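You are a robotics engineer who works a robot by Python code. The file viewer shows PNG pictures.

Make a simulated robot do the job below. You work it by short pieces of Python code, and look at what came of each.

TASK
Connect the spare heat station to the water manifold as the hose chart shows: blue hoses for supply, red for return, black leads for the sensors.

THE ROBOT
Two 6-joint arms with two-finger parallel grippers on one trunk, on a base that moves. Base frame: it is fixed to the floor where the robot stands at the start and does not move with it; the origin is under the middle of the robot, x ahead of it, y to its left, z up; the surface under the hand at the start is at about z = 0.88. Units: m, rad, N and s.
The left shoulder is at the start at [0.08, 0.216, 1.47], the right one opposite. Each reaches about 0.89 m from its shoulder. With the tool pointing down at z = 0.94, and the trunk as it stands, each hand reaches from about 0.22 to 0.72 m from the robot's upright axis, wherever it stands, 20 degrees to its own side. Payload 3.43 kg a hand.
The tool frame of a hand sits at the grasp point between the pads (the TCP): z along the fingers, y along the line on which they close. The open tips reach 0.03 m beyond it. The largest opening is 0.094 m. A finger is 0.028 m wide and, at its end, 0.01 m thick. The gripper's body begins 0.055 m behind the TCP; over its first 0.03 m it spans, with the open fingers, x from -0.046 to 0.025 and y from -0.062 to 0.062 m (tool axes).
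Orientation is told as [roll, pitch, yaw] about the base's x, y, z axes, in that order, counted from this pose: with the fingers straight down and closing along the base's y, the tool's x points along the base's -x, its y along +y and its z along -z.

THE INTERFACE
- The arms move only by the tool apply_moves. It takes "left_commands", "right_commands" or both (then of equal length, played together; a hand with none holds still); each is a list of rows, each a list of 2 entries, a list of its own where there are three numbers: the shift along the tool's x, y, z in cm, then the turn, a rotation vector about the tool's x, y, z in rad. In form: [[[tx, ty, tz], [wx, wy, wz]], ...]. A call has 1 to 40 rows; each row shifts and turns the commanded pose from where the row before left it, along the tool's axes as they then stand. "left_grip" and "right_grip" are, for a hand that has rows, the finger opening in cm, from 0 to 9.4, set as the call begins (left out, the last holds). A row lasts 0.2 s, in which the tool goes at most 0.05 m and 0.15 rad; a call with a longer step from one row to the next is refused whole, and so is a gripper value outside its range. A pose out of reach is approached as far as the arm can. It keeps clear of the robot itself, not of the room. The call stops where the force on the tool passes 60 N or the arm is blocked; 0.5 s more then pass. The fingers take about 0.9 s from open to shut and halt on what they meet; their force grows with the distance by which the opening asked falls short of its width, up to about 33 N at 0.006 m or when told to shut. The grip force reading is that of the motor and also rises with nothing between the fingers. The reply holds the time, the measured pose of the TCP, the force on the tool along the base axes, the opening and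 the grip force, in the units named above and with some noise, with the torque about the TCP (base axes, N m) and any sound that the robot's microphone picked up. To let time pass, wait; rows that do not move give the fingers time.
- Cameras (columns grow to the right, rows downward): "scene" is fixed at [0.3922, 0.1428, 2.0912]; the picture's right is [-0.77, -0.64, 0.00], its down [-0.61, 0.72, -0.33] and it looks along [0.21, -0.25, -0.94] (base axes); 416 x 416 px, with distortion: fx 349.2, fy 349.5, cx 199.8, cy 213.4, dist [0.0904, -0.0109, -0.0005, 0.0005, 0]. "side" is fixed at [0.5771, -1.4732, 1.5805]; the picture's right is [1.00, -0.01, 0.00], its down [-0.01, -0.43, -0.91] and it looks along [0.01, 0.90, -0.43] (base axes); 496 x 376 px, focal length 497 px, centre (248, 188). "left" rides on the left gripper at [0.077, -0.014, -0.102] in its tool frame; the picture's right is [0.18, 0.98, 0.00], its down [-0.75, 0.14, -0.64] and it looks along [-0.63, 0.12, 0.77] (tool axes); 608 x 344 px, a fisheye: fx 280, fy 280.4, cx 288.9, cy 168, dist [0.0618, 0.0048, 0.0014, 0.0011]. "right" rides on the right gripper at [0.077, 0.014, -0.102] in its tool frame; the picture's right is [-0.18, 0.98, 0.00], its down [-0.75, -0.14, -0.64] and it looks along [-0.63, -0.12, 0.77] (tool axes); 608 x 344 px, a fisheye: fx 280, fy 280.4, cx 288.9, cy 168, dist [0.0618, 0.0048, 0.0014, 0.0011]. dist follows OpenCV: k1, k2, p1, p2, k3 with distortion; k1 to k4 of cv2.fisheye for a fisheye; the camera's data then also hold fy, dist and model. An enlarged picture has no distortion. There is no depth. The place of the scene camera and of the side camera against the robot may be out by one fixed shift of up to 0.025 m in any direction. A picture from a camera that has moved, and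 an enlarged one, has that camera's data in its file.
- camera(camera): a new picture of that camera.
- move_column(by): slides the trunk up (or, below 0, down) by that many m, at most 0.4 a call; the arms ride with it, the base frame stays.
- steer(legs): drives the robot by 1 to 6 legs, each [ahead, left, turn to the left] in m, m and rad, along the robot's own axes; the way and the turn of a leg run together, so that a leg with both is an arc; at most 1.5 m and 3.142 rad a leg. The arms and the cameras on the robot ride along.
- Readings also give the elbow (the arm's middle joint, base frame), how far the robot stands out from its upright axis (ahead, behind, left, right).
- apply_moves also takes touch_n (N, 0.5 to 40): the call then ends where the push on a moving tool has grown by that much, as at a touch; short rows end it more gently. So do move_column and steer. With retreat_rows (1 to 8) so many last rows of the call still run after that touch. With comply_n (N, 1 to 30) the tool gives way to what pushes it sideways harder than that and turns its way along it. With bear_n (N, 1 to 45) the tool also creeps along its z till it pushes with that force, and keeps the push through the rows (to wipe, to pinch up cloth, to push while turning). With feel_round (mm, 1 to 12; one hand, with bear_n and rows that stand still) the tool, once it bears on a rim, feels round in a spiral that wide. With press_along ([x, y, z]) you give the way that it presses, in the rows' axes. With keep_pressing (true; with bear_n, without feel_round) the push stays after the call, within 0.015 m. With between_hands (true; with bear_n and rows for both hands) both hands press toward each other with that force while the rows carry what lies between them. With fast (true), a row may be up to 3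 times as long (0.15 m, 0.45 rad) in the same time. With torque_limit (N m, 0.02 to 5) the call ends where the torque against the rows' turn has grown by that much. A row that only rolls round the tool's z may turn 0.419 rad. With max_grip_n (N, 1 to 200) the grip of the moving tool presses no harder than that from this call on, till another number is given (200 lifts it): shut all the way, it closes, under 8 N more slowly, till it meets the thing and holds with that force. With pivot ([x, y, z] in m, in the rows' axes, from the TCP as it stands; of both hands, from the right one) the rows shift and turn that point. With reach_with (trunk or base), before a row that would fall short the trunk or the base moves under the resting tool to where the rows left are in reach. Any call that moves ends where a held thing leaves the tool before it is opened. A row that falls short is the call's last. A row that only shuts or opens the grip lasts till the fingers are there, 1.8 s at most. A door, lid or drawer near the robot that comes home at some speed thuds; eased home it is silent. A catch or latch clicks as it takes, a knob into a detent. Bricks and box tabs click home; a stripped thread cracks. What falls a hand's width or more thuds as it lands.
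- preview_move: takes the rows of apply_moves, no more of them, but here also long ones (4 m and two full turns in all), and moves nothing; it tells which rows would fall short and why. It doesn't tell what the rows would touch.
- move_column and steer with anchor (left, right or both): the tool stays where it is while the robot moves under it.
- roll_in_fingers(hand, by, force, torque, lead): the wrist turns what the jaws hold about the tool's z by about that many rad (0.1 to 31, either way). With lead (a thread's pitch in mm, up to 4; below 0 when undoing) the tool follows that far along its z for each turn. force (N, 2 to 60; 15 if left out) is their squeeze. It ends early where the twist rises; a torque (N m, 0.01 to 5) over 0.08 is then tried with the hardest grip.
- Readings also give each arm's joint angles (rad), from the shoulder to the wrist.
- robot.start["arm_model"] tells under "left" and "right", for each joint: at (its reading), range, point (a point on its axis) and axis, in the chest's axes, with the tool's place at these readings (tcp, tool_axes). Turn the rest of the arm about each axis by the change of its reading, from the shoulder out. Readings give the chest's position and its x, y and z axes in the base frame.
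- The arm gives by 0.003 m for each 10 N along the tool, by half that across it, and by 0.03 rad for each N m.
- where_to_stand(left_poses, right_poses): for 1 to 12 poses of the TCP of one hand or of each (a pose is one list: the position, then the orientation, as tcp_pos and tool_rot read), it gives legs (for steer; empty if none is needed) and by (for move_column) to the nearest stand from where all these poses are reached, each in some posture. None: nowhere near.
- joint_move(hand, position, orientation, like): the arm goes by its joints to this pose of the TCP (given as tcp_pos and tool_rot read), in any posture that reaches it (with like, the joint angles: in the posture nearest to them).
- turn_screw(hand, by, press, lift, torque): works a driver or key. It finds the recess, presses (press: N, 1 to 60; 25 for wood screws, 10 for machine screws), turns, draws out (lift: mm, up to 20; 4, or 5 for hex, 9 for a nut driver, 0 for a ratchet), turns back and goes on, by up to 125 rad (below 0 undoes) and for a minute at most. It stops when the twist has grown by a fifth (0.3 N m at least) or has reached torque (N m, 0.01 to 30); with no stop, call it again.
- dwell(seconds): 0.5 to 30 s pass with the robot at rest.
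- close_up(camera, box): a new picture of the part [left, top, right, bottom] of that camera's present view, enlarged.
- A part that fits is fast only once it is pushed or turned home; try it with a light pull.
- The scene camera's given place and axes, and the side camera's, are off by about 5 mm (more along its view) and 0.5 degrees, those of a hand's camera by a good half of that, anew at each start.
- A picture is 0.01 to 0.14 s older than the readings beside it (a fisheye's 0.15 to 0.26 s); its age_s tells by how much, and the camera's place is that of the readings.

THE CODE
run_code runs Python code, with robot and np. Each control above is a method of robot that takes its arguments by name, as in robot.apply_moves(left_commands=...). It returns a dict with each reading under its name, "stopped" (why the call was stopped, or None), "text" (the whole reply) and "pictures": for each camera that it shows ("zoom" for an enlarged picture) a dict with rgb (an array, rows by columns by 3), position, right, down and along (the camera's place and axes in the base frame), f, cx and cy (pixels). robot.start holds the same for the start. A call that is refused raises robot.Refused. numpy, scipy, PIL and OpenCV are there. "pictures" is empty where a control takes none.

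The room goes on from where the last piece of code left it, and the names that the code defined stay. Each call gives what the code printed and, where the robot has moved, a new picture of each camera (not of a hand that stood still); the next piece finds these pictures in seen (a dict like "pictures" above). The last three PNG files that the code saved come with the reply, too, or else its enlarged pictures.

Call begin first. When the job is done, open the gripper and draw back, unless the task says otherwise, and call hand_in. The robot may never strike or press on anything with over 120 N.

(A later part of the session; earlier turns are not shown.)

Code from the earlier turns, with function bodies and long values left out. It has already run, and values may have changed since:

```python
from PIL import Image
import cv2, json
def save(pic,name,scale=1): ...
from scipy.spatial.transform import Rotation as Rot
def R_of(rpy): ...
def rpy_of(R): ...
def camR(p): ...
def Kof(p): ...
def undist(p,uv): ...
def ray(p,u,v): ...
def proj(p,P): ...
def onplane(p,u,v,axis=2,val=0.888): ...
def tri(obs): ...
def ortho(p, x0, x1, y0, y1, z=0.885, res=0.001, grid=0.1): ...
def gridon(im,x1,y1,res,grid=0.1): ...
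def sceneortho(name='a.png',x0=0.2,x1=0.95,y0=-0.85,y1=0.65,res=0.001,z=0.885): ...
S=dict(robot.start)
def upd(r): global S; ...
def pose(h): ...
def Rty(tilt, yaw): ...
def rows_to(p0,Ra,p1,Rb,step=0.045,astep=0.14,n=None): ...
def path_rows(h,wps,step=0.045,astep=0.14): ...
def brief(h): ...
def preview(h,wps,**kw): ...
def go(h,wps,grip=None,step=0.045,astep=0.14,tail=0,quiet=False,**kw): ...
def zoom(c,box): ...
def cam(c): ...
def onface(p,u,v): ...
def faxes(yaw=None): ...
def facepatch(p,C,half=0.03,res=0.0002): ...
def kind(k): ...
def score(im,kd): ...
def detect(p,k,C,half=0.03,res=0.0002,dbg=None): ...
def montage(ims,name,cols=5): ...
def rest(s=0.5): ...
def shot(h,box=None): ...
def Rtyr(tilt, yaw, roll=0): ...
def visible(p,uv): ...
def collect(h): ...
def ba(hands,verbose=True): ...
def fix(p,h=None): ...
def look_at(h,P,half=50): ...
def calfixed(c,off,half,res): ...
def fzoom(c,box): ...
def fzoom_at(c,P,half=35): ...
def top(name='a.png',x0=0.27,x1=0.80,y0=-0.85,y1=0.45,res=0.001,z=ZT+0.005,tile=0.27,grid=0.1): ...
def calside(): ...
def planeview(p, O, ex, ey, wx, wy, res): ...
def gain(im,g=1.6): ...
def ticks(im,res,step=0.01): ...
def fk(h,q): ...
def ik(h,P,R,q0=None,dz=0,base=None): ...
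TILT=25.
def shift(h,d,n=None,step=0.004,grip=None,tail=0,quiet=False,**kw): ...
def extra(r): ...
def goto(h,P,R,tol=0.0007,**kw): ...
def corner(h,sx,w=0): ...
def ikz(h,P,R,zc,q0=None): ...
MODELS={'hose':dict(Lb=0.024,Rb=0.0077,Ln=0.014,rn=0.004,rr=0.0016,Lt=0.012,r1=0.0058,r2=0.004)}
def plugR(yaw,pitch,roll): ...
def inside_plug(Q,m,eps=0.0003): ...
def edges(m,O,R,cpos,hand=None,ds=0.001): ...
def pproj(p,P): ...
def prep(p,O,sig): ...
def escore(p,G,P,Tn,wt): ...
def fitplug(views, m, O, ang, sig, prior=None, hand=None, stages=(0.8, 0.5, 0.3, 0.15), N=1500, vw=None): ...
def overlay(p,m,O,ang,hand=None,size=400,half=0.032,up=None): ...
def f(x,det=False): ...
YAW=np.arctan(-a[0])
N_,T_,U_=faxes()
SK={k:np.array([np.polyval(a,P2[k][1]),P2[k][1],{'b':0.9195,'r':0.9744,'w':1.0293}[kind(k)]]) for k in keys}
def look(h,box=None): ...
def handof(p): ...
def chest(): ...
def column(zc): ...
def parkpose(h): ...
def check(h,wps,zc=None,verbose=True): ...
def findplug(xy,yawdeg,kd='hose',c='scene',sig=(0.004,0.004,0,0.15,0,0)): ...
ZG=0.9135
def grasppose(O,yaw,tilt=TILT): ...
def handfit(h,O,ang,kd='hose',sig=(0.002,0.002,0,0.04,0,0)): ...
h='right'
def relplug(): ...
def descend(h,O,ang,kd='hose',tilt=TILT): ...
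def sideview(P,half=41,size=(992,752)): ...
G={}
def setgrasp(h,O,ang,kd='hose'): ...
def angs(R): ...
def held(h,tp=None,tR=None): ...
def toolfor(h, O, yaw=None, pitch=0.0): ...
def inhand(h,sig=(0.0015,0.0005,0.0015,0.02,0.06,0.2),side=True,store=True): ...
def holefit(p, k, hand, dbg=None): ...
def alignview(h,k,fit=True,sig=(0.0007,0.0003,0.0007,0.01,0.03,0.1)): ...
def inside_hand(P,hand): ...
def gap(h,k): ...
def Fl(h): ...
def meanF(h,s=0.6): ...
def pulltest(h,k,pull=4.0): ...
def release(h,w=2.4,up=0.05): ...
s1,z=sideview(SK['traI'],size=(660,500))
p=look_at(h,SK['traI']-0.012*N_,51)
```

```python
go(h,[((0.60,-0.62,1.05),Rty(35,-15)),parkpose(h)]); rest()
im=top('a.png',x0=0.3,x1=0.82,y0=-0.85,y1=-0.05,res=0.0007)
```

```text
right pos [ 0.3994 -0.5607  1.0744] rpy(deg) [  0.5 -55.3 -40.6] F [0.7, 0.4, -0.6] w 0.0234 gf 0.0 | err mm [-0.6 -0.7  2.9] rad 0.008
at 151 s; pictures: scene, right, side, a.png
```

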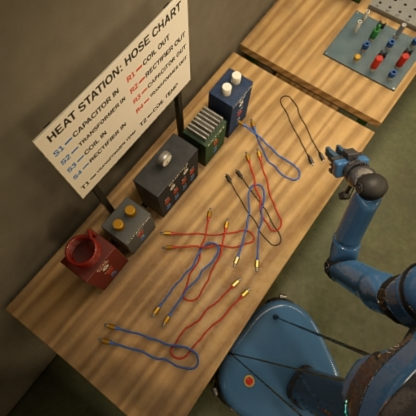

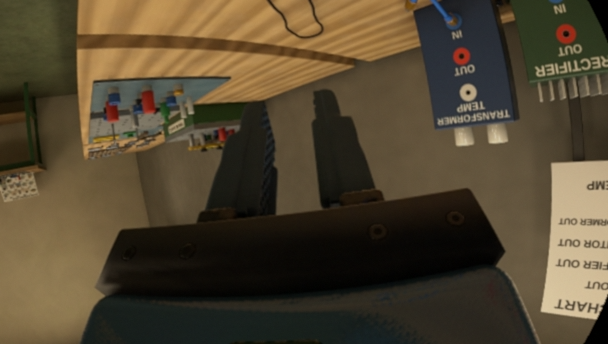

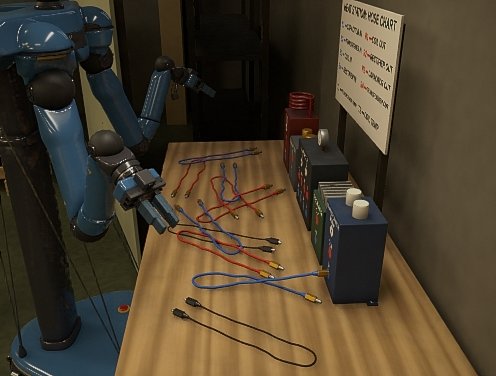

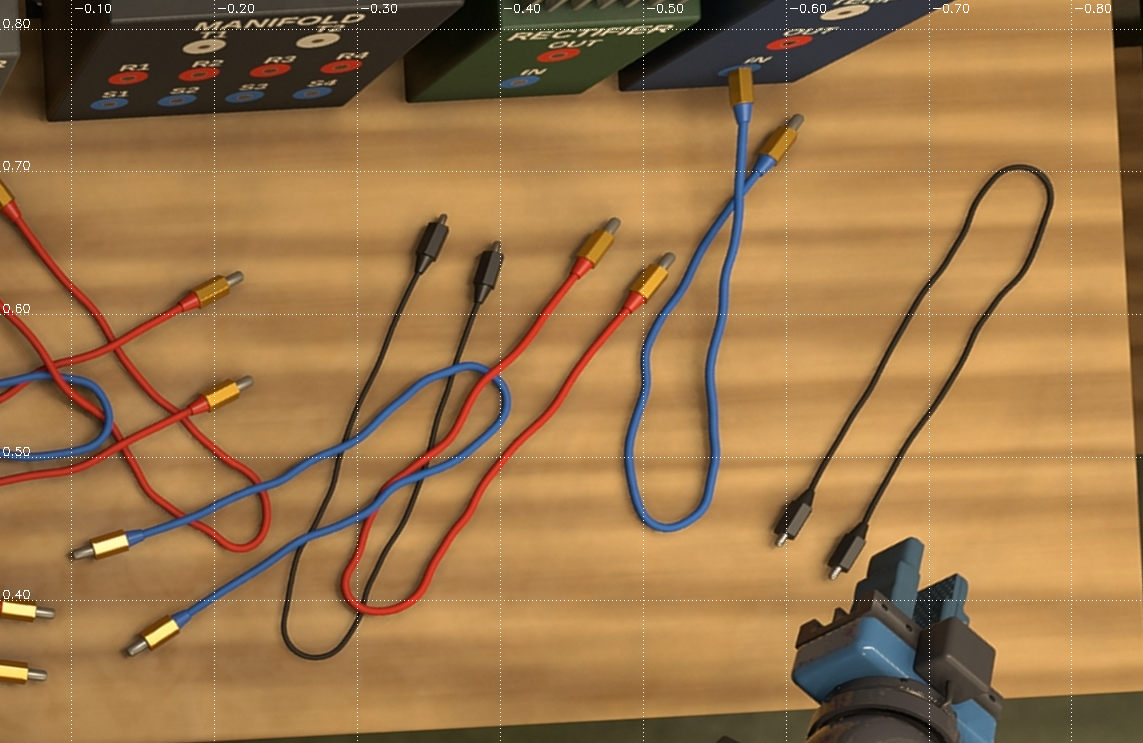

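```python
def hosepose(xy,yawdeg,tilt=8,clear=0.001):
    t=np.radians(tilt); R=Rty(tilt,yawdeg); P=np.array([xy[0],xy[1],0.])-R[:,2]*0.027; P[2]=ZG-0.0007-0.0324+0.0295*np.cos(t)+0.0134*np.sin(t)+clear; return P,R
def touchdown(h,P,R,up=0.0008):
    go(h,[(P+[0,0,0.005],R)],quiet=True,step=0.012); rest()
    r=shift(h,[0,0,-0.010],step=0.001,touch_n=2.5,quiet=True); rest(); dz=pose(h)[0][2]-P[2]
    print('touch' if r['stopped'] else 'NO TOUCH','z-P %.1f mm'%(dz*1000)); shift(h,[0,0,up],n=1,quiet=True); return dz
def grip(h,n=200):
    shift(h,[0,0,0],n=1,grip=0,tail=2,quiet=True,max_grip_n=n); rest(); print(brief(h)); return S[h+'_width']
P,R=hosepose((0.555,-0.502),0)
print(check(h,[((0.55,-0.52,1.02),Rty(25,0)),(P+[0,0,0.03],R),(P,R)]))
go(h,[((0.55,-0.52,1.02),Rty(25,0)),(P+[0,0,0.04],R)],grip=2.6); rest()
p=look(h); Image.fromarray(gain(p['rgb'][::-1,::-1])).save('a.png')
touchdown(h,P,R); grip(h,12)
```

```text
check right err 0.000 margin (np.float64(-0.06), 5) elbow z 0.95 end q [ 0.58  0.6   0.    1.51  0.08 -1.99 -0.54]
False
right pos [ 0.5404 -0.5228  1.0207] rpy(deg) [ -1.  -27.2  -2.3] F [0.4, -0.8, 0.9] w 0.0266 gf 0.0 | err mm [-10.8 -20.8  68.2] rad 0.338
touch z-P -2.0 mm
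right pos [ 0.55   -0.5012  0.9121] rpy(deg) [-0.1 -7.7  0.1] F [0.3, -0.5, 0.0] w 0.0054 gf 13.3
at 162 s; pictures: scene, right, side, a.png
```

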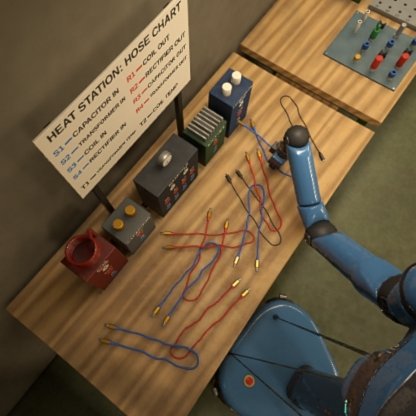

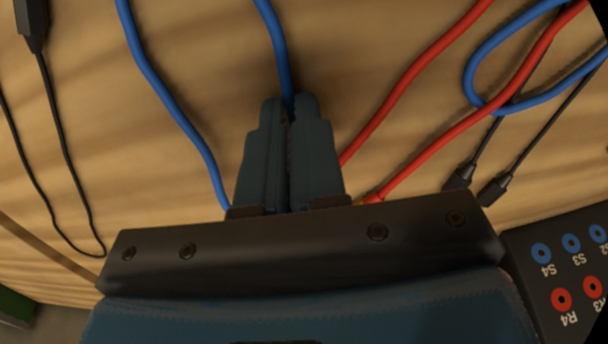

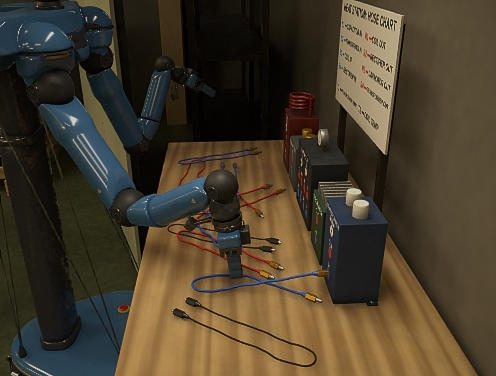

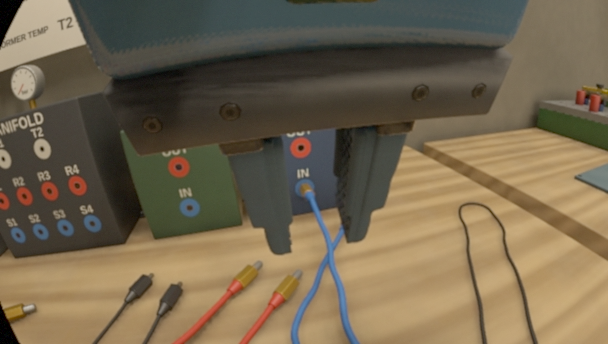

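```python
class Bad(Exception): pass
def go(h,wps,grip=None,step=0.045,astep=0.14,tail=0,quiet=False,nocheck=False,**kw):
    if not nocheck and not check(h,wps,verbose=False):
        check(h,wps); raise Bad('path fails check')
    rows,p,R=path_rows(h,wps,step,astep)
    rows+=[[[0,0,0],[0,0,0]]]*tail; first=True
    while rows:
        a={h+'_commands':rows[:40]}; rows=rows[40:]
        if grip is not None and first: a[h+'_grip']=grip
        first=False
        r=upd(robot.apply_moves(**a,**kw))
        if extra(r): print(extra(r))
        if r['stopped']: print(brief(h)); raise Bad('stopped')
    q,Q=pose(h); ea=np.linalg.norm(Rot.from_matrix(Q@R.T).as_rotvec())
    if not quiet: print(brief(h),'| err mm',((q-p)*1000).round(1))
    if np.linalg.norm(q-p)>0.009 or ea>0.04: print(brief(h)); raise Bad('fell short')
    return r
def column(zc,anchor=None):
    kw={'anchor':anchor} if anchor else {}
    r=upd(robot.move_column(by=float(zc-chest()),**kw)); print('chest',chest(),r['stopped'],extra(r))
column(1.37,'right'); print(brief(h))
p,R=pose(h)
go(h,[(p+[0,0,0.015],Rty(8,0)),(p+[-0.02,0.01,0.018],Rty(8,12)),(p+[-0.02,0.02,0.018],Rty(8,38))],step=0.008,astep=0.05); rest()
s1,z=sideview([0.66,-0.5,0.89],60); Image.fromarray(s1).save('a.png')
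```

```text
chest 1.368 None []
right pos [ 0.5498 -0.5012  0.9121] rpy(deg) [-0.1 -7.7  0.1] F [0.7, -1.0, 0.9] w 0.0054 gf 13.4
right pos [ 0.5299 -0.4805  0.931 ] rpy(deg) [-0.1 -8.  38. ] F [-0.6, 0.0, -0.6] w 0.0054 gf 14.3 | err mm [0.1 0.7 0.9]
at 169 s; pictures: scene, right, left, side, a.png
```

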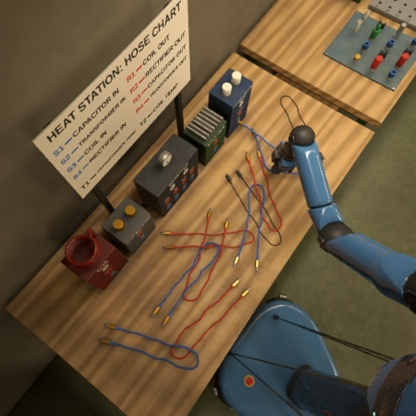

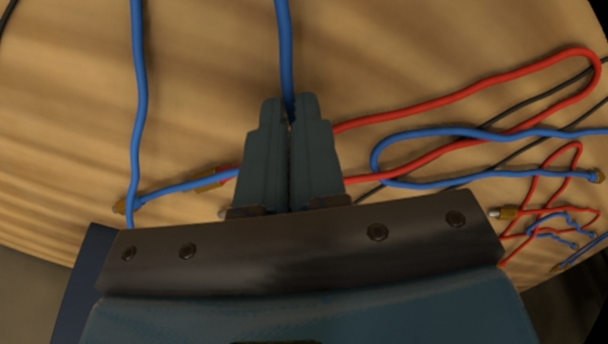

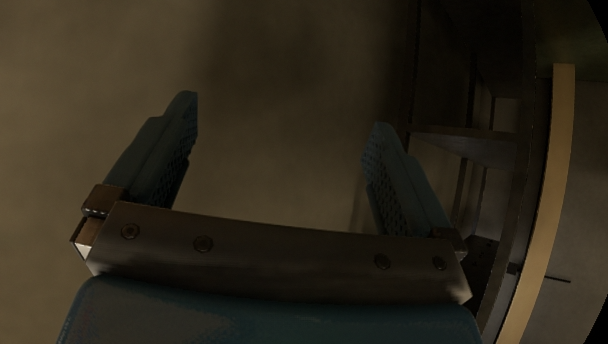

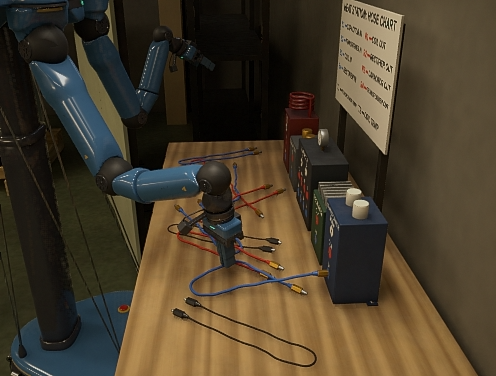

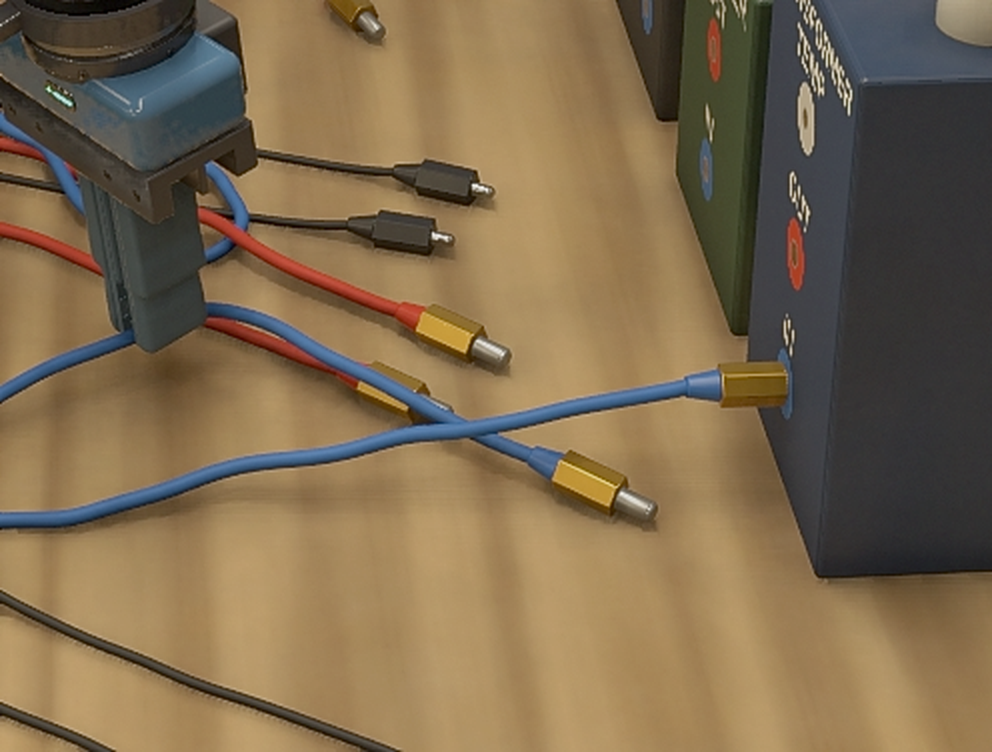

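```python
go(h,[((0.57,-0.44,0.97),Rty(15,15)),((0.63,-0.36,0.975),Rty(20,0)),((0.65,-0.28,0.975),Rty(20,-10))],step=0.012,astep=0.06); rest()
s1,z=sideview([0.64,-0.42,0.9],75); Image.fromarray(s1).save('a.png')
im=top('b.png',x0=0.35,x1=0.82,y0=-0.7,y1=-0.1,res=0.0007)
```

```text
right pos [ 0.6521 -0.2802  0.9736] rpy(deg) [ -0.1 -20.   -9.7] F [0.5, 0.4, -0.6] w 0.0054 gf 13.7 | err mm [ 2.1 -0.2 -1.4]
at 174 s; pictures: scene, right, side, a.png, b.png
```

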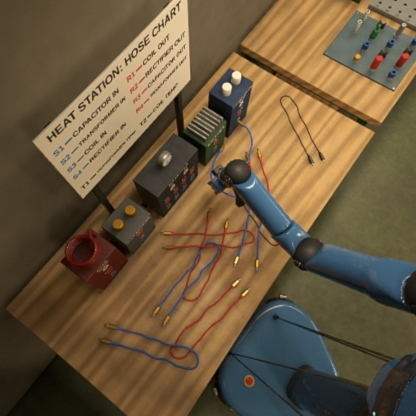

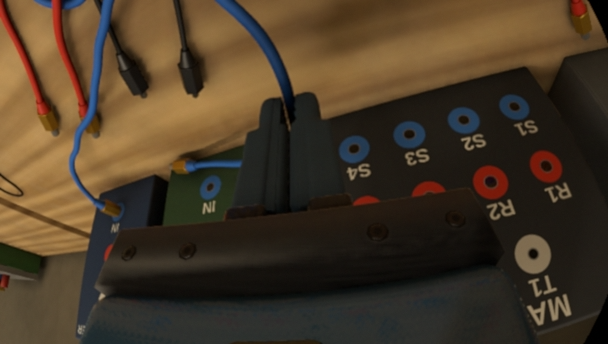

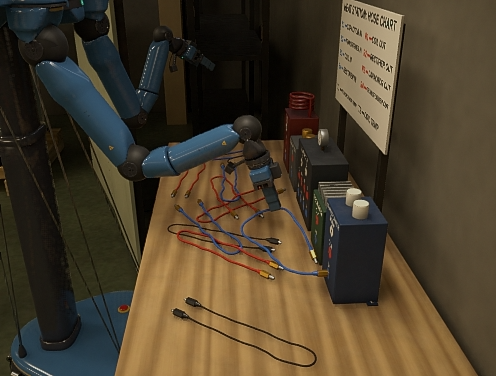

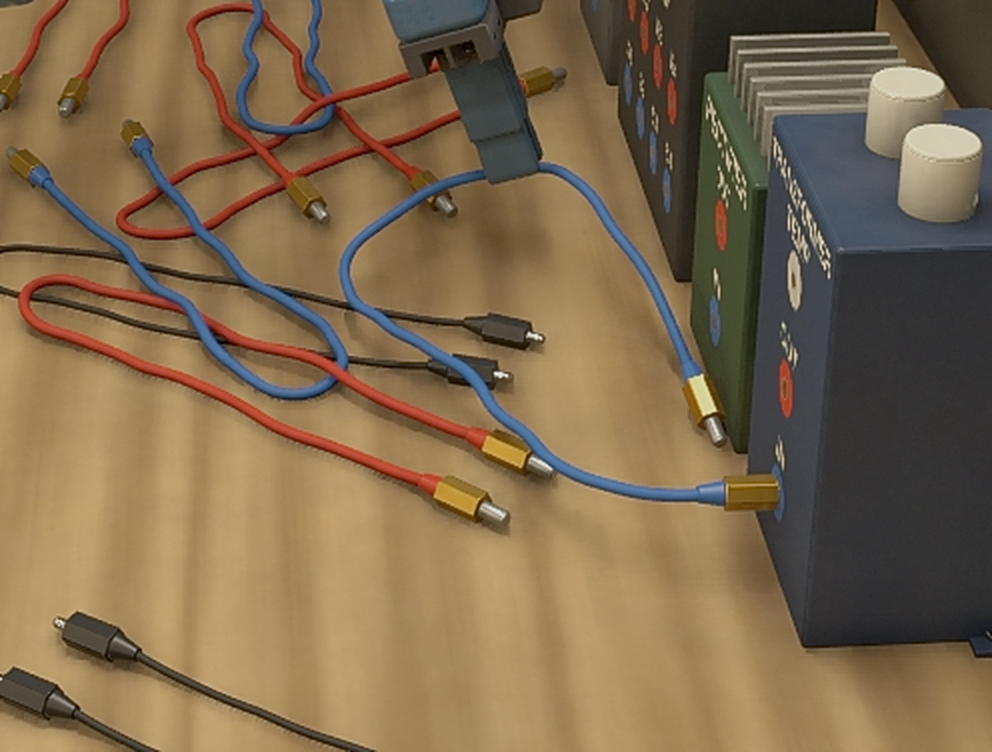

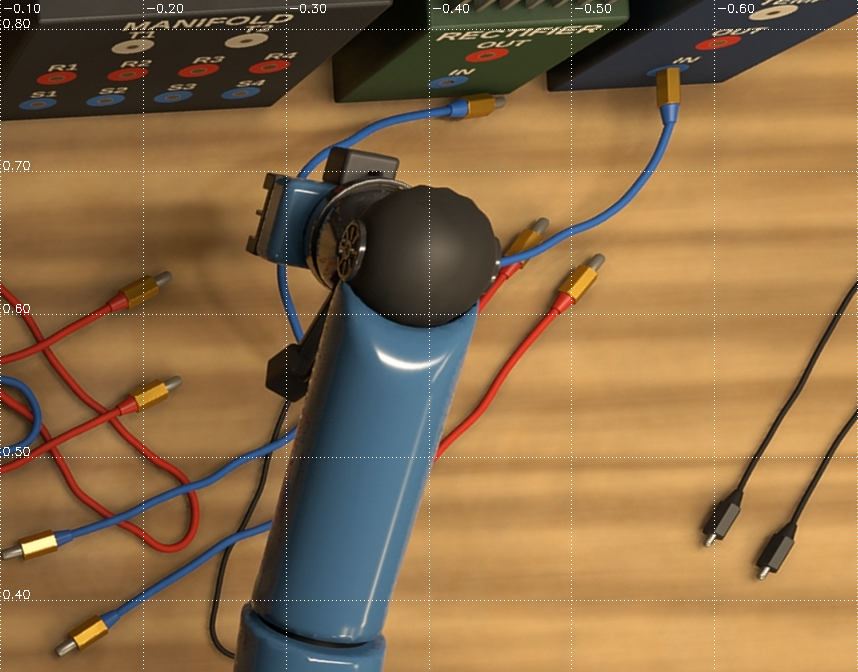

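```python
go(h,[((0.60,-0.26,1.0),Rty(25,5)),((0.53,-0.235,0.99),Rty(22,15))],step=0.012,astep=0.06); rest()
s1,z=sideview([0.62,-0.33,0.92],75); Image.fromarray(s1).save('a.png')
```

```text
right pos [ 0.5284 -0.2342  0.991 ] rpy(deg) [  0.2 -22.2  14.7] F [-1.1, -0.5, -0.2] w 0.0055 gf 13.8 | err mm [-1.6  0.8  1. ]
at 178 s; pictures: scene, right, side, a.png
```

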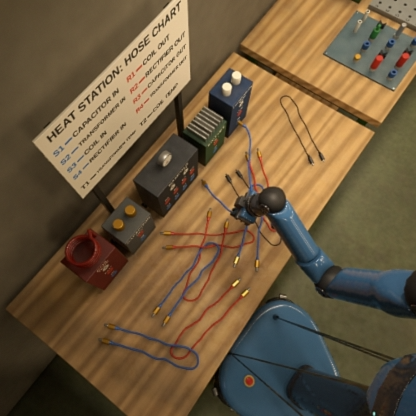

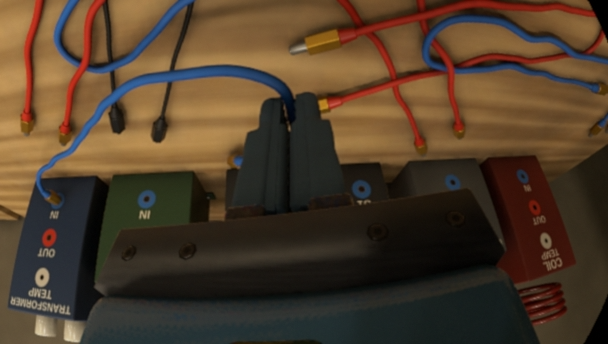

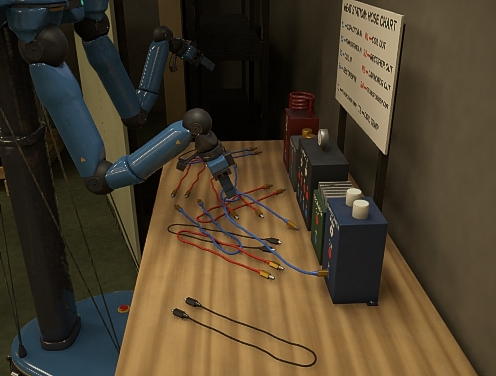

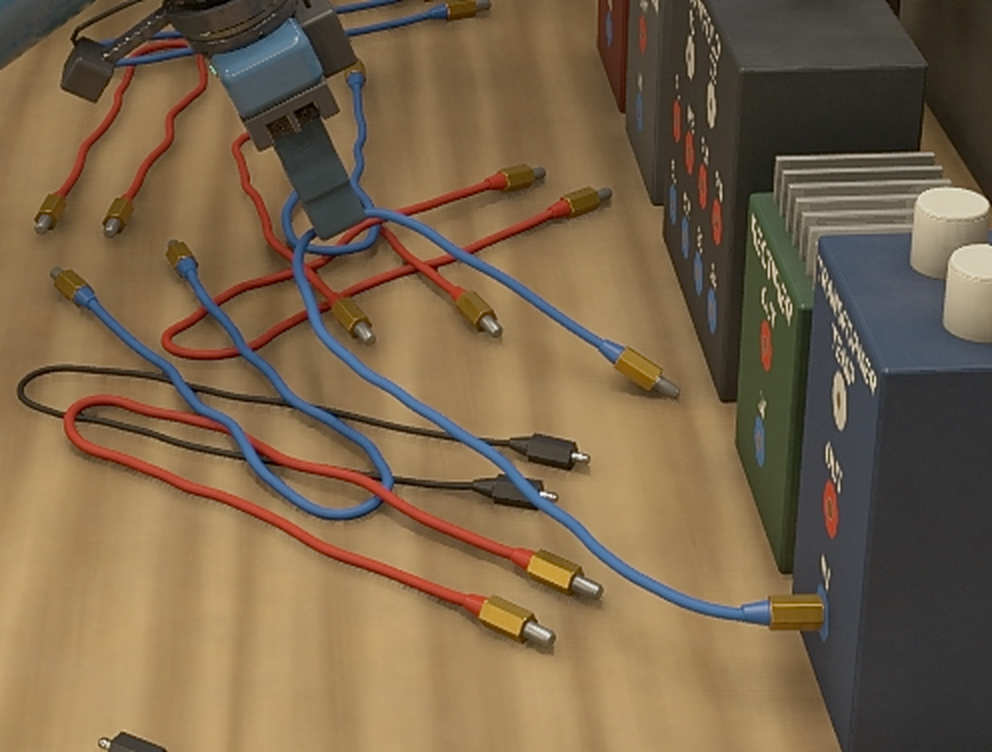

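```python
go(h,[((0.495,-0.255,0.932),Rty(20,12))],step=0.008); rest(); print(brief(h))
shift(h,[0,0,0],n=1,grip=3.2,tail=2,quiet=True,max_grip_n=200)
go(h,[((0.495,-0.255,0.99),Rty(25,10)),((0.47,-0.45,1.1),Rty(45,-20)),parkpose(h)],step=0.03); rest()
im=top('b.png',x0=0.35,x1=0.82,y0=-0.7,y1=-0.0,res=0.0007)
```

```text
right pos [ 0.4951 -0.2557  0.9321] rpy(deg) [ -0.2 -20.1  12.3] F [0.4, -1.6, 0.6] w 0.0055 gf 14.1 | err mm [ 0.1 -0.7  0.1]
right pos [ 0.495  -0.2553  0.9318] rpy(deg) [ -0.2 -20.1  12.4] F [1.6, -0.6, -0.4] w 0.0055 gf 13.9
right pos [ 0.3996 -0.5583  1.179 ] rpy(deg) [  0.1 -54.9 -39.9] F [-0.3, -0.7, -0.2] w 0.0318 gf 0.1 | err mm [-0.4  1.7  0.9]
at 186 s; pictures: scene, right, side, b.png
```

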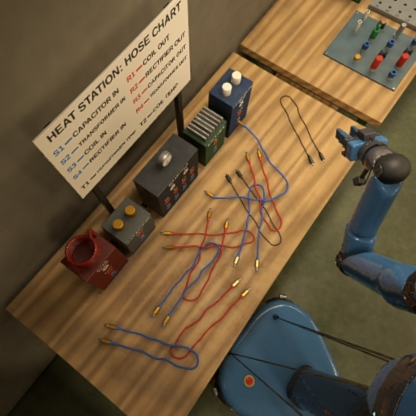

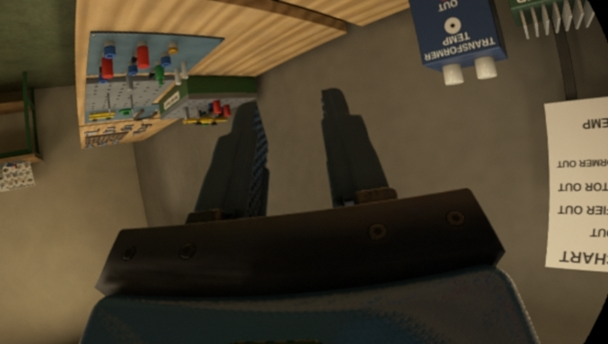

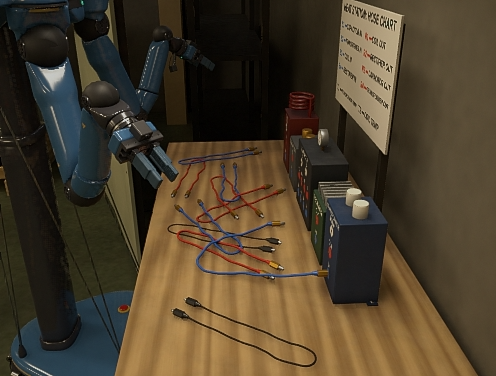

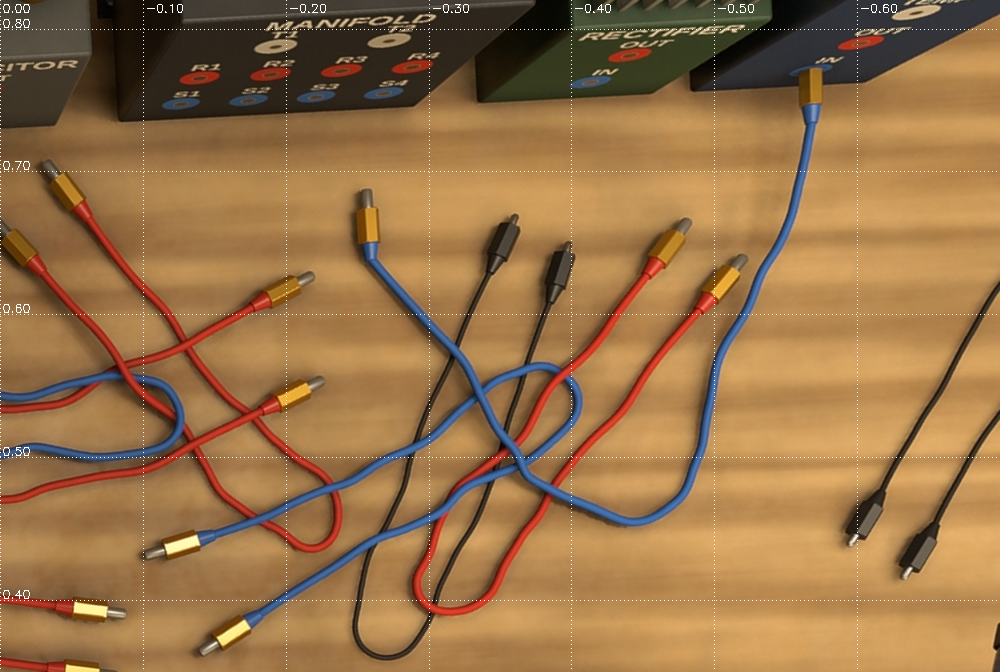

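```python
def hover(h,O,ang,kd='hose',via=None,w=3.2,tilt=TILT,hz=0.025):
    P,R=grasppose(O,ang[0],tilt)
    go(h,(via or [])+[(P+[0,0,0.07],R),(P+[0,0,hz],R)],grip=w,quiet=True,step=0.035); rest()
    return handfit(h,O,ang,kd,sig=(0.0025,0.0025,0,0.05,0,0))
def take(h,O,ang,kd='hose',tilt=TILT,gn=200):
    O,ang,d,im,dzt=descend(h,O,ang,kd,tilt)
    if dzt>0.0025: montage([im],'a.png'); raise Bad('finger landed on something')
    if np.linalg.norm(d)>0.006: montage([im],'a.png'); raise Bad('plug far off')
    shift(h,d+[0,0,0.0008],n=1,quiet=True); rest(); w=grip(h,gn); setgrasp(h,O,ang,kd)
    # the fingers turn the plug square to them
    ax=G[h]['R'][:,0].copy(); ax[1]=0; ax/=np.linalg.norm(ax); G[h]['R']=np.c_[ax,[0,1,0],np.cross(ax,[0,1,0])]
    print('grasp O tool',(G[h]['O']*1000).round(1)); return im
def present(h,k,via=None,d=0.034,step=0.02):
    P,R=toolfor(h,SK[k]-d*N_); go(h,(via or [])+[(P,R)],step=step,astep=0.09,quiet=True); rest(); print(brief(h))
def approach(h,k):
    ims=[]; m=MODELS[G[h]['kd']]
    e,sc,im=alignview(h,k); ims.append(im)
    P,R=toolfor(h,SK[k]-(m['Ln']+0.0045)*N_); go(h,[(P,R)],step=0.005,quiet=True); rest()
    for i in range(4):
        e,sc,im=alignview(h,k,fit=(i==0))
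        if sc<0.45: ims.append(im); montage(ims,'a.png',3); raise Bad('hole not seen well')
        if np.hypot(e@T_,e[2])<0.0008 or i==3: break
        shift(h,0.8*((e@T_)*T_+e[2]*U_),n=1,quiet=True); rest()
    ims.append(im); return ims
h='right'
O,ang,im0=findplug((0.662,-0.257),3)
O,ang,im1,p=hover(h,O,ang,via=[((0.52,-0.35,1.08),Rty(35,-10))])
im2=take(h,O,ang)
shift(h,[0,0,0.04],step=0.01,quiet=True); present(h,'S2')
ims=inhand(h,sig=(0.001,0.0004,0.001,0.012,0.04,0.15)); ims+=approach(h,'S2')
montage([im0,im1,im2],'b.png',3); montage([cv2.resize(i,(450,450)) for i in ims],'a.png',4)
```

```text
plug [ 0.6736 -0.2569  0.8865] [2.6 0.  0. ] score 0.71
hand fit [ 0.6725 -0.2566  0.8865] [3.5 0.  0. ] score 0.70 moved [-1.   0.4  0. ]
touch z-P -0.2 mm [-0.5, 0.1, 1.0]
hand fit [ 0.6729 -0.2557  0.8865] [3.5 0.  0. ] score 0.71 moved [0.4 0.9 0. ]
dz 0.5; to go along -0.5, left -0.2 mm; yaw off -0.0
right pos [ 0.6458 -0.2582  0.9129] rpy(deg) [  0.  -25.    3.2] F [0.4, 0.2, 0.2] w 0.0143 gf 32.8
grasp O tool [-13.5   0.   35.4]
right pos [ 0.6776 -0.1672  0.9447] rpy(deg) [  0.  -25.    3.2] F [-0.9, 0.7, -0.6] w 0.0143 gf 33.1
guess score 0.00 O tool [-13.5   0.   35.4] tip tool [-26.1  -0.   41.3] ang [3.3 0.  0.1] tip [ 0.7185 -0.1642  0.9185]
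hand score 0.70 O tool [-13.8   0.3  37.1] tip tool [-26.4   0.3  43.1] ang [ 3.4 -0.4  1.7] tip [ 0.7195 -0.1638  0.917 ]
side score 0.71 O tool [-14.2   0.3  37.2] tip tool [-27.    0.3  43. ] ang [3.4 0.5 0.6] tip [ 0.72   -0.1637  0.9173]
 plug refit score 0.70 moved [ 0.3 -0.  -0.2] dang [0.  0.1 0. ]
 hole score 0.80 vis 0.33 off map (left 0.9, up -1.1); tip->hole: ahead 19.9 left -1.3 up 1.7 mm; yaw 0.5 pitch -0.3
 plug refit score 0.75 moved [ 0.  0. -0.] dang [ 0.1  0.3 -0.2]
 hole score 0.81 vis 0.19 off map (left 0.7, up -0.7); tip->hole: ahead 4.4 left 0.0 up -1.4 mm; yaw 0.5 pitch 0.6
 hole score 0.81 vis 0.20 off map (left 0.3, up -0.9); tip->hole: ahead 4.2 left 0.0 up -0.4 mm; yaw 0.5 pitch 0.6
at 203 s; pictures: scene, right, side, b.png, a.png
```

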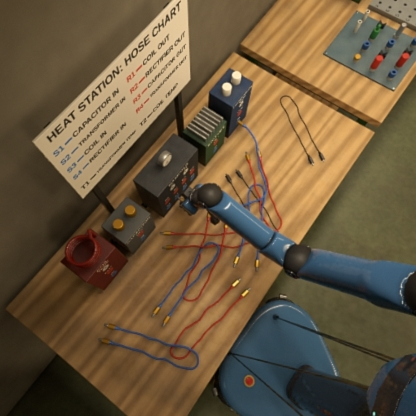

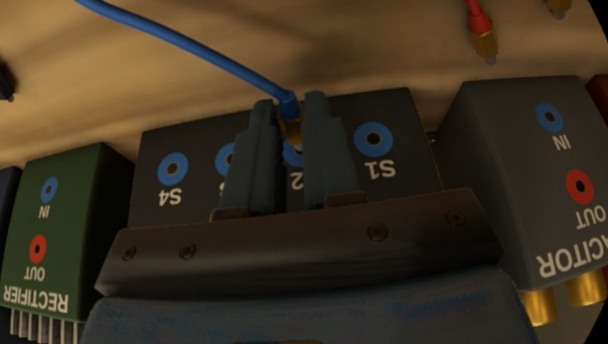

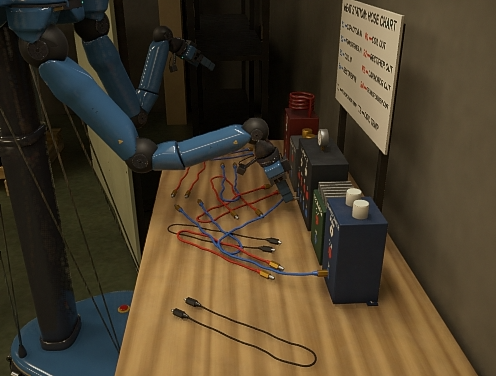

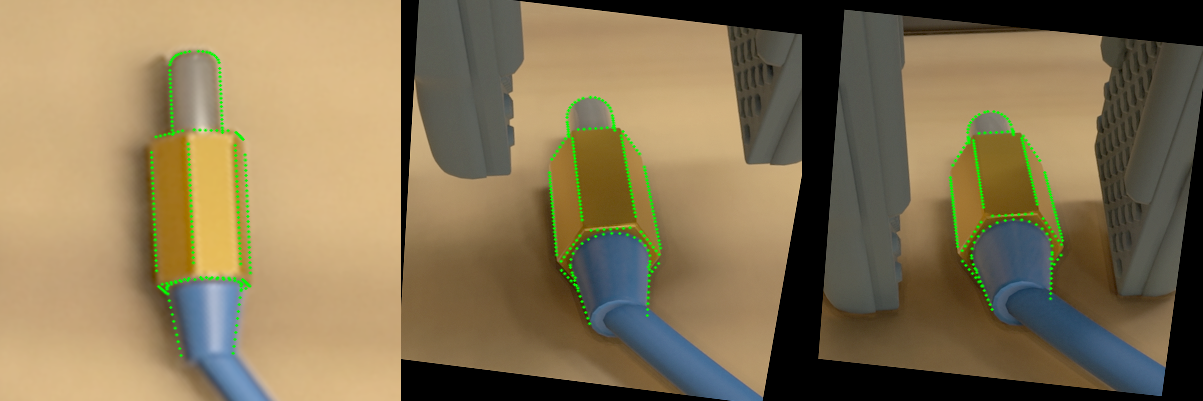

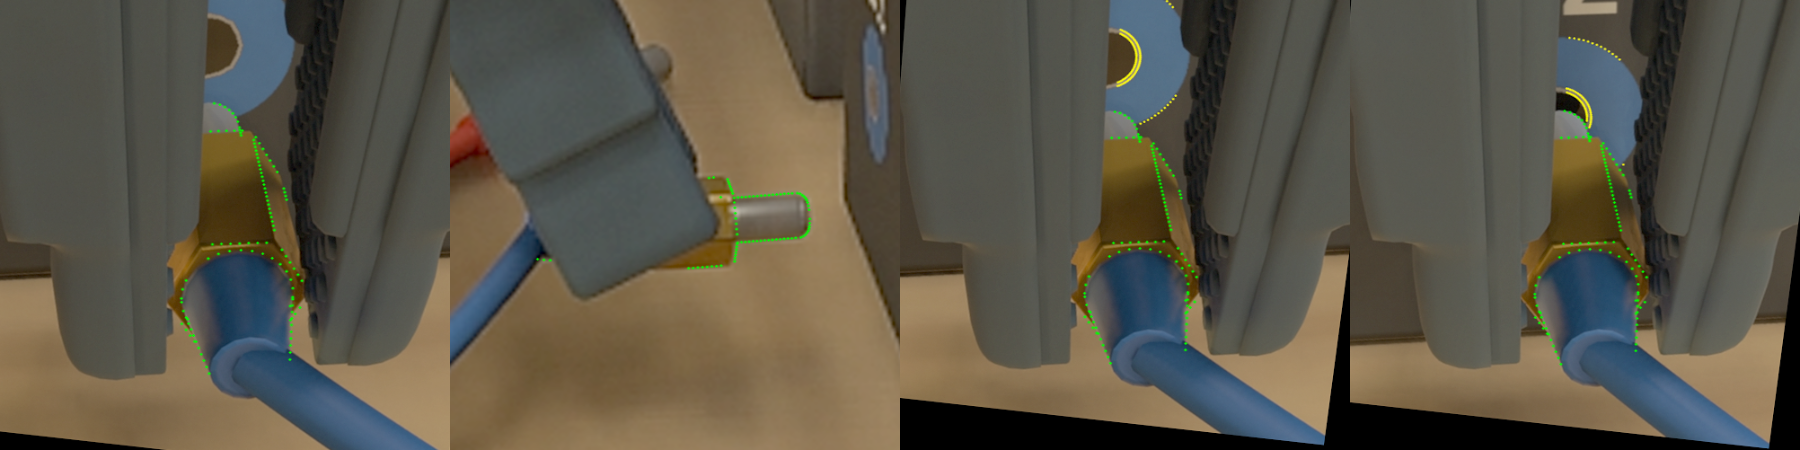

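```python
DONE={'traI':'blue1'}
def push(h,k,Fmax=27):
    m=MODELS[G[h]['kd']]; g=gap(h,k); d=g/1000-(m['Ln']-0.006)
    r=shift(h,d*N_,step=0.0015,touch_n=9,quiet=True); F=meanF(h,0.5); print('  in: gap %.1f'%gap(h,k),F,extra(r))
    if gap(h,k)>m['Ln']*1000-2.2: raise Bad('nose did not enter')
    snap=any('heard' in l for l in extra(r))
    for i in range(16):
        if snap or F[0]<-Fmax: break
        lat=np.clip(F[1]*0.0002,-0.0006,0.0006)*(abs(F[1])>2.5)*T_+np.clip((F[2]+0.5)*0.0002,-0.0006,0.0006)*(abs(F[2]+0.5)>2.5)*U_
        r=shift(h,(0.003 if F[0]>-10 else 0.0018)*N_+lat,step=0.001,touch_n=12,quiet=True); e1=extra(r); r2=rest(); F=Fl(h); e1+=extra(r2)
        print('  push: gap %.1f'%gap(h,k),F,e1); snap=any('heard' in l for l in e1)
    return snap
def finish(h,k,name,w=2.4,pull=4.0):
    if not push(h,k): raise Bad('no snap')
    if not pulltest(h,k,pull): raise Bad('pull test failed')
    release(h,w); rest(); DONE[k]=name
    p=look_at(h,SK[k]-0.012*N_,70); return gain(p['rgb'][::-1,::-1])
im=finish(h,'S2','blue1')
go(h,[((0.58,-0.25,1.08),Rty(35,0)),((0.47,-0.45,1.12),Rty(45,-20)),parkpose(h)],quiet=True); rest()
montage([im],'b.png'); T=top('a.png')
```

```text
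in: gap 9.9 [-4.4 -0.5 -0.6] []
  push: gap 5.8 [-4.1 -0.8 -0.2] []
  push: gap 6.1 [-9.3 -0.3  0.9] []
  push: gap 4.3 [-12.6  -0.    1.1] []
  push: gap 1.5 [-10.5  -0.3  -0.3] ['heard: snap']
  pull: gap 1.3 [-0.7  0.2 -2.8]
  pull: gap 1.5 [ 3.4  1.  -2.4]
  relaxed: gap 1.4 [ 2.4 -0.8  1. ]
right pos [ 0.6786 -0.1683  0.9963] rpy(deg) [ -0.1 -25.7   2.9] F [-0.2, 0.8, 0.4] w 0.0234 gf 0.0 | err mm [ 0.1 -1.3  1. ]
at 223 s; pictures: scene, right, side, b.png, a.png
```

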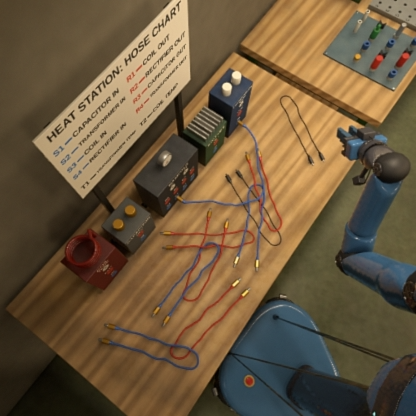

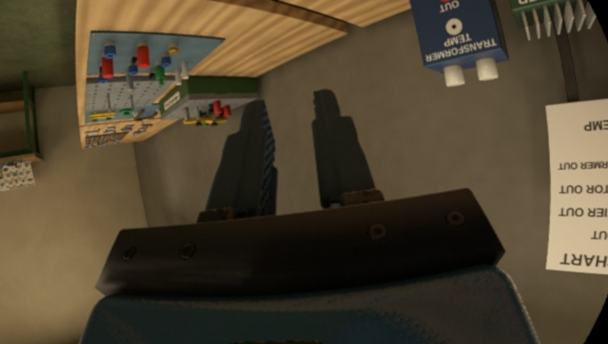

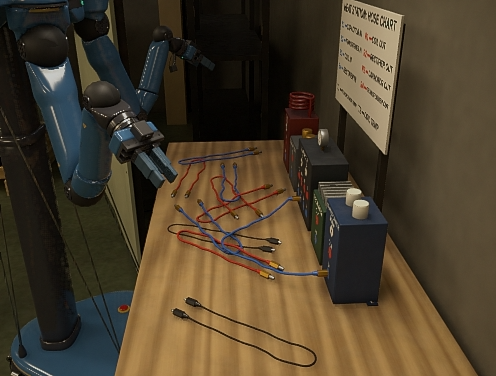

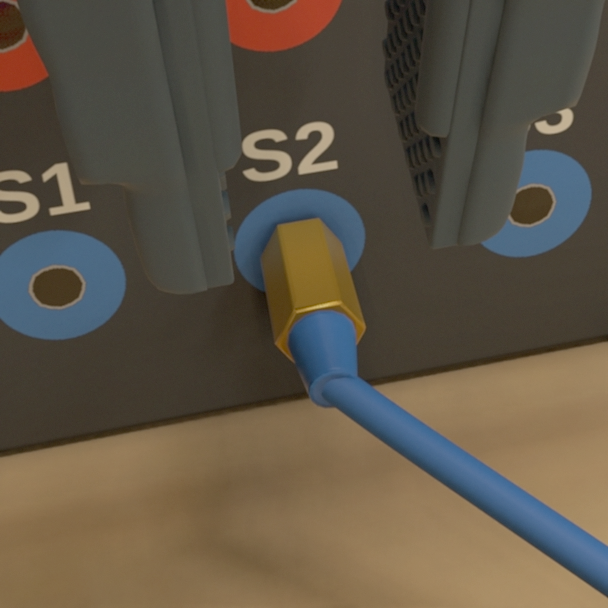

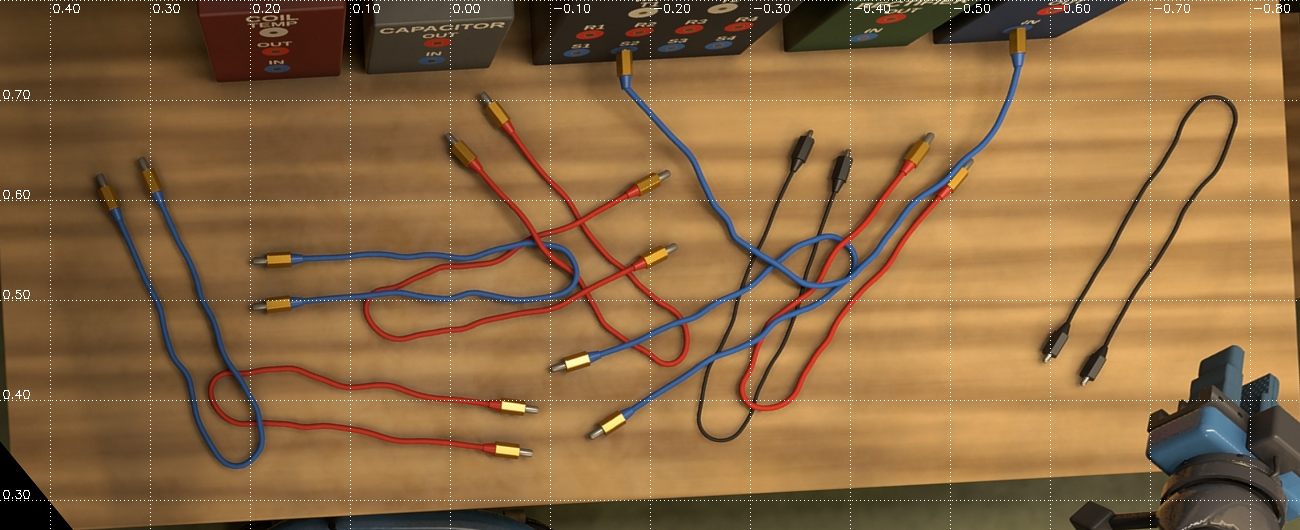

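```python
def seated(k,cams=('side','scene'),kd=None):
    m=MODELS[kd or ('lead' if kind(k)=='w' else 'hose')]; ims=[]; out=[]
    for c in cams:
        z=fzoom_at(c,SK[k]-0.012*N_,41 if c=='side' else 35) if c in ('side','scene') else look_at(c,SK[k]-0.012*N_,51)
        O,a,sc=fitplug([z],m,SK[k].copy(),(YAW,0,0),(0.0015,0.0005,0.0005,0.02,0.04,0.3),stages=(0.8,0.5,0.3),N=1200)
        out.append('%s gap %.1f pitch %.1f sc %.2f'%(c,(SK[k]-O)@N_*1000,np.degrees(a[1]),sc)); ims.append(overlay(z,m,O,a,size=300,half=0.03))
    print(k,' | '.join(out)); return ims
montage(seated('traI')+seated('S2'),'c.png',4)
im=top('a.png',x0=0.35,x1=0.70,y0=-0.55,y1=-0.2,res=0.0004,tile=0.18)
im=top('b.png',x0=0.42,x1=0.72,y0=-0.26,y1=0.12,res=0.0004,tile=0.19)
```

```text
traI side gap 0.3 pitch -0.2 sc 0.56 | scene gap 0.8 pitch -1.2 sc 0.57
S2 side gap 1.9 pitch -0.5 sc 0.58 | scene gap 1.5 pitch 1.8 sc 0.61
at 223 s; pictures: c.png, a.png, b.png
```

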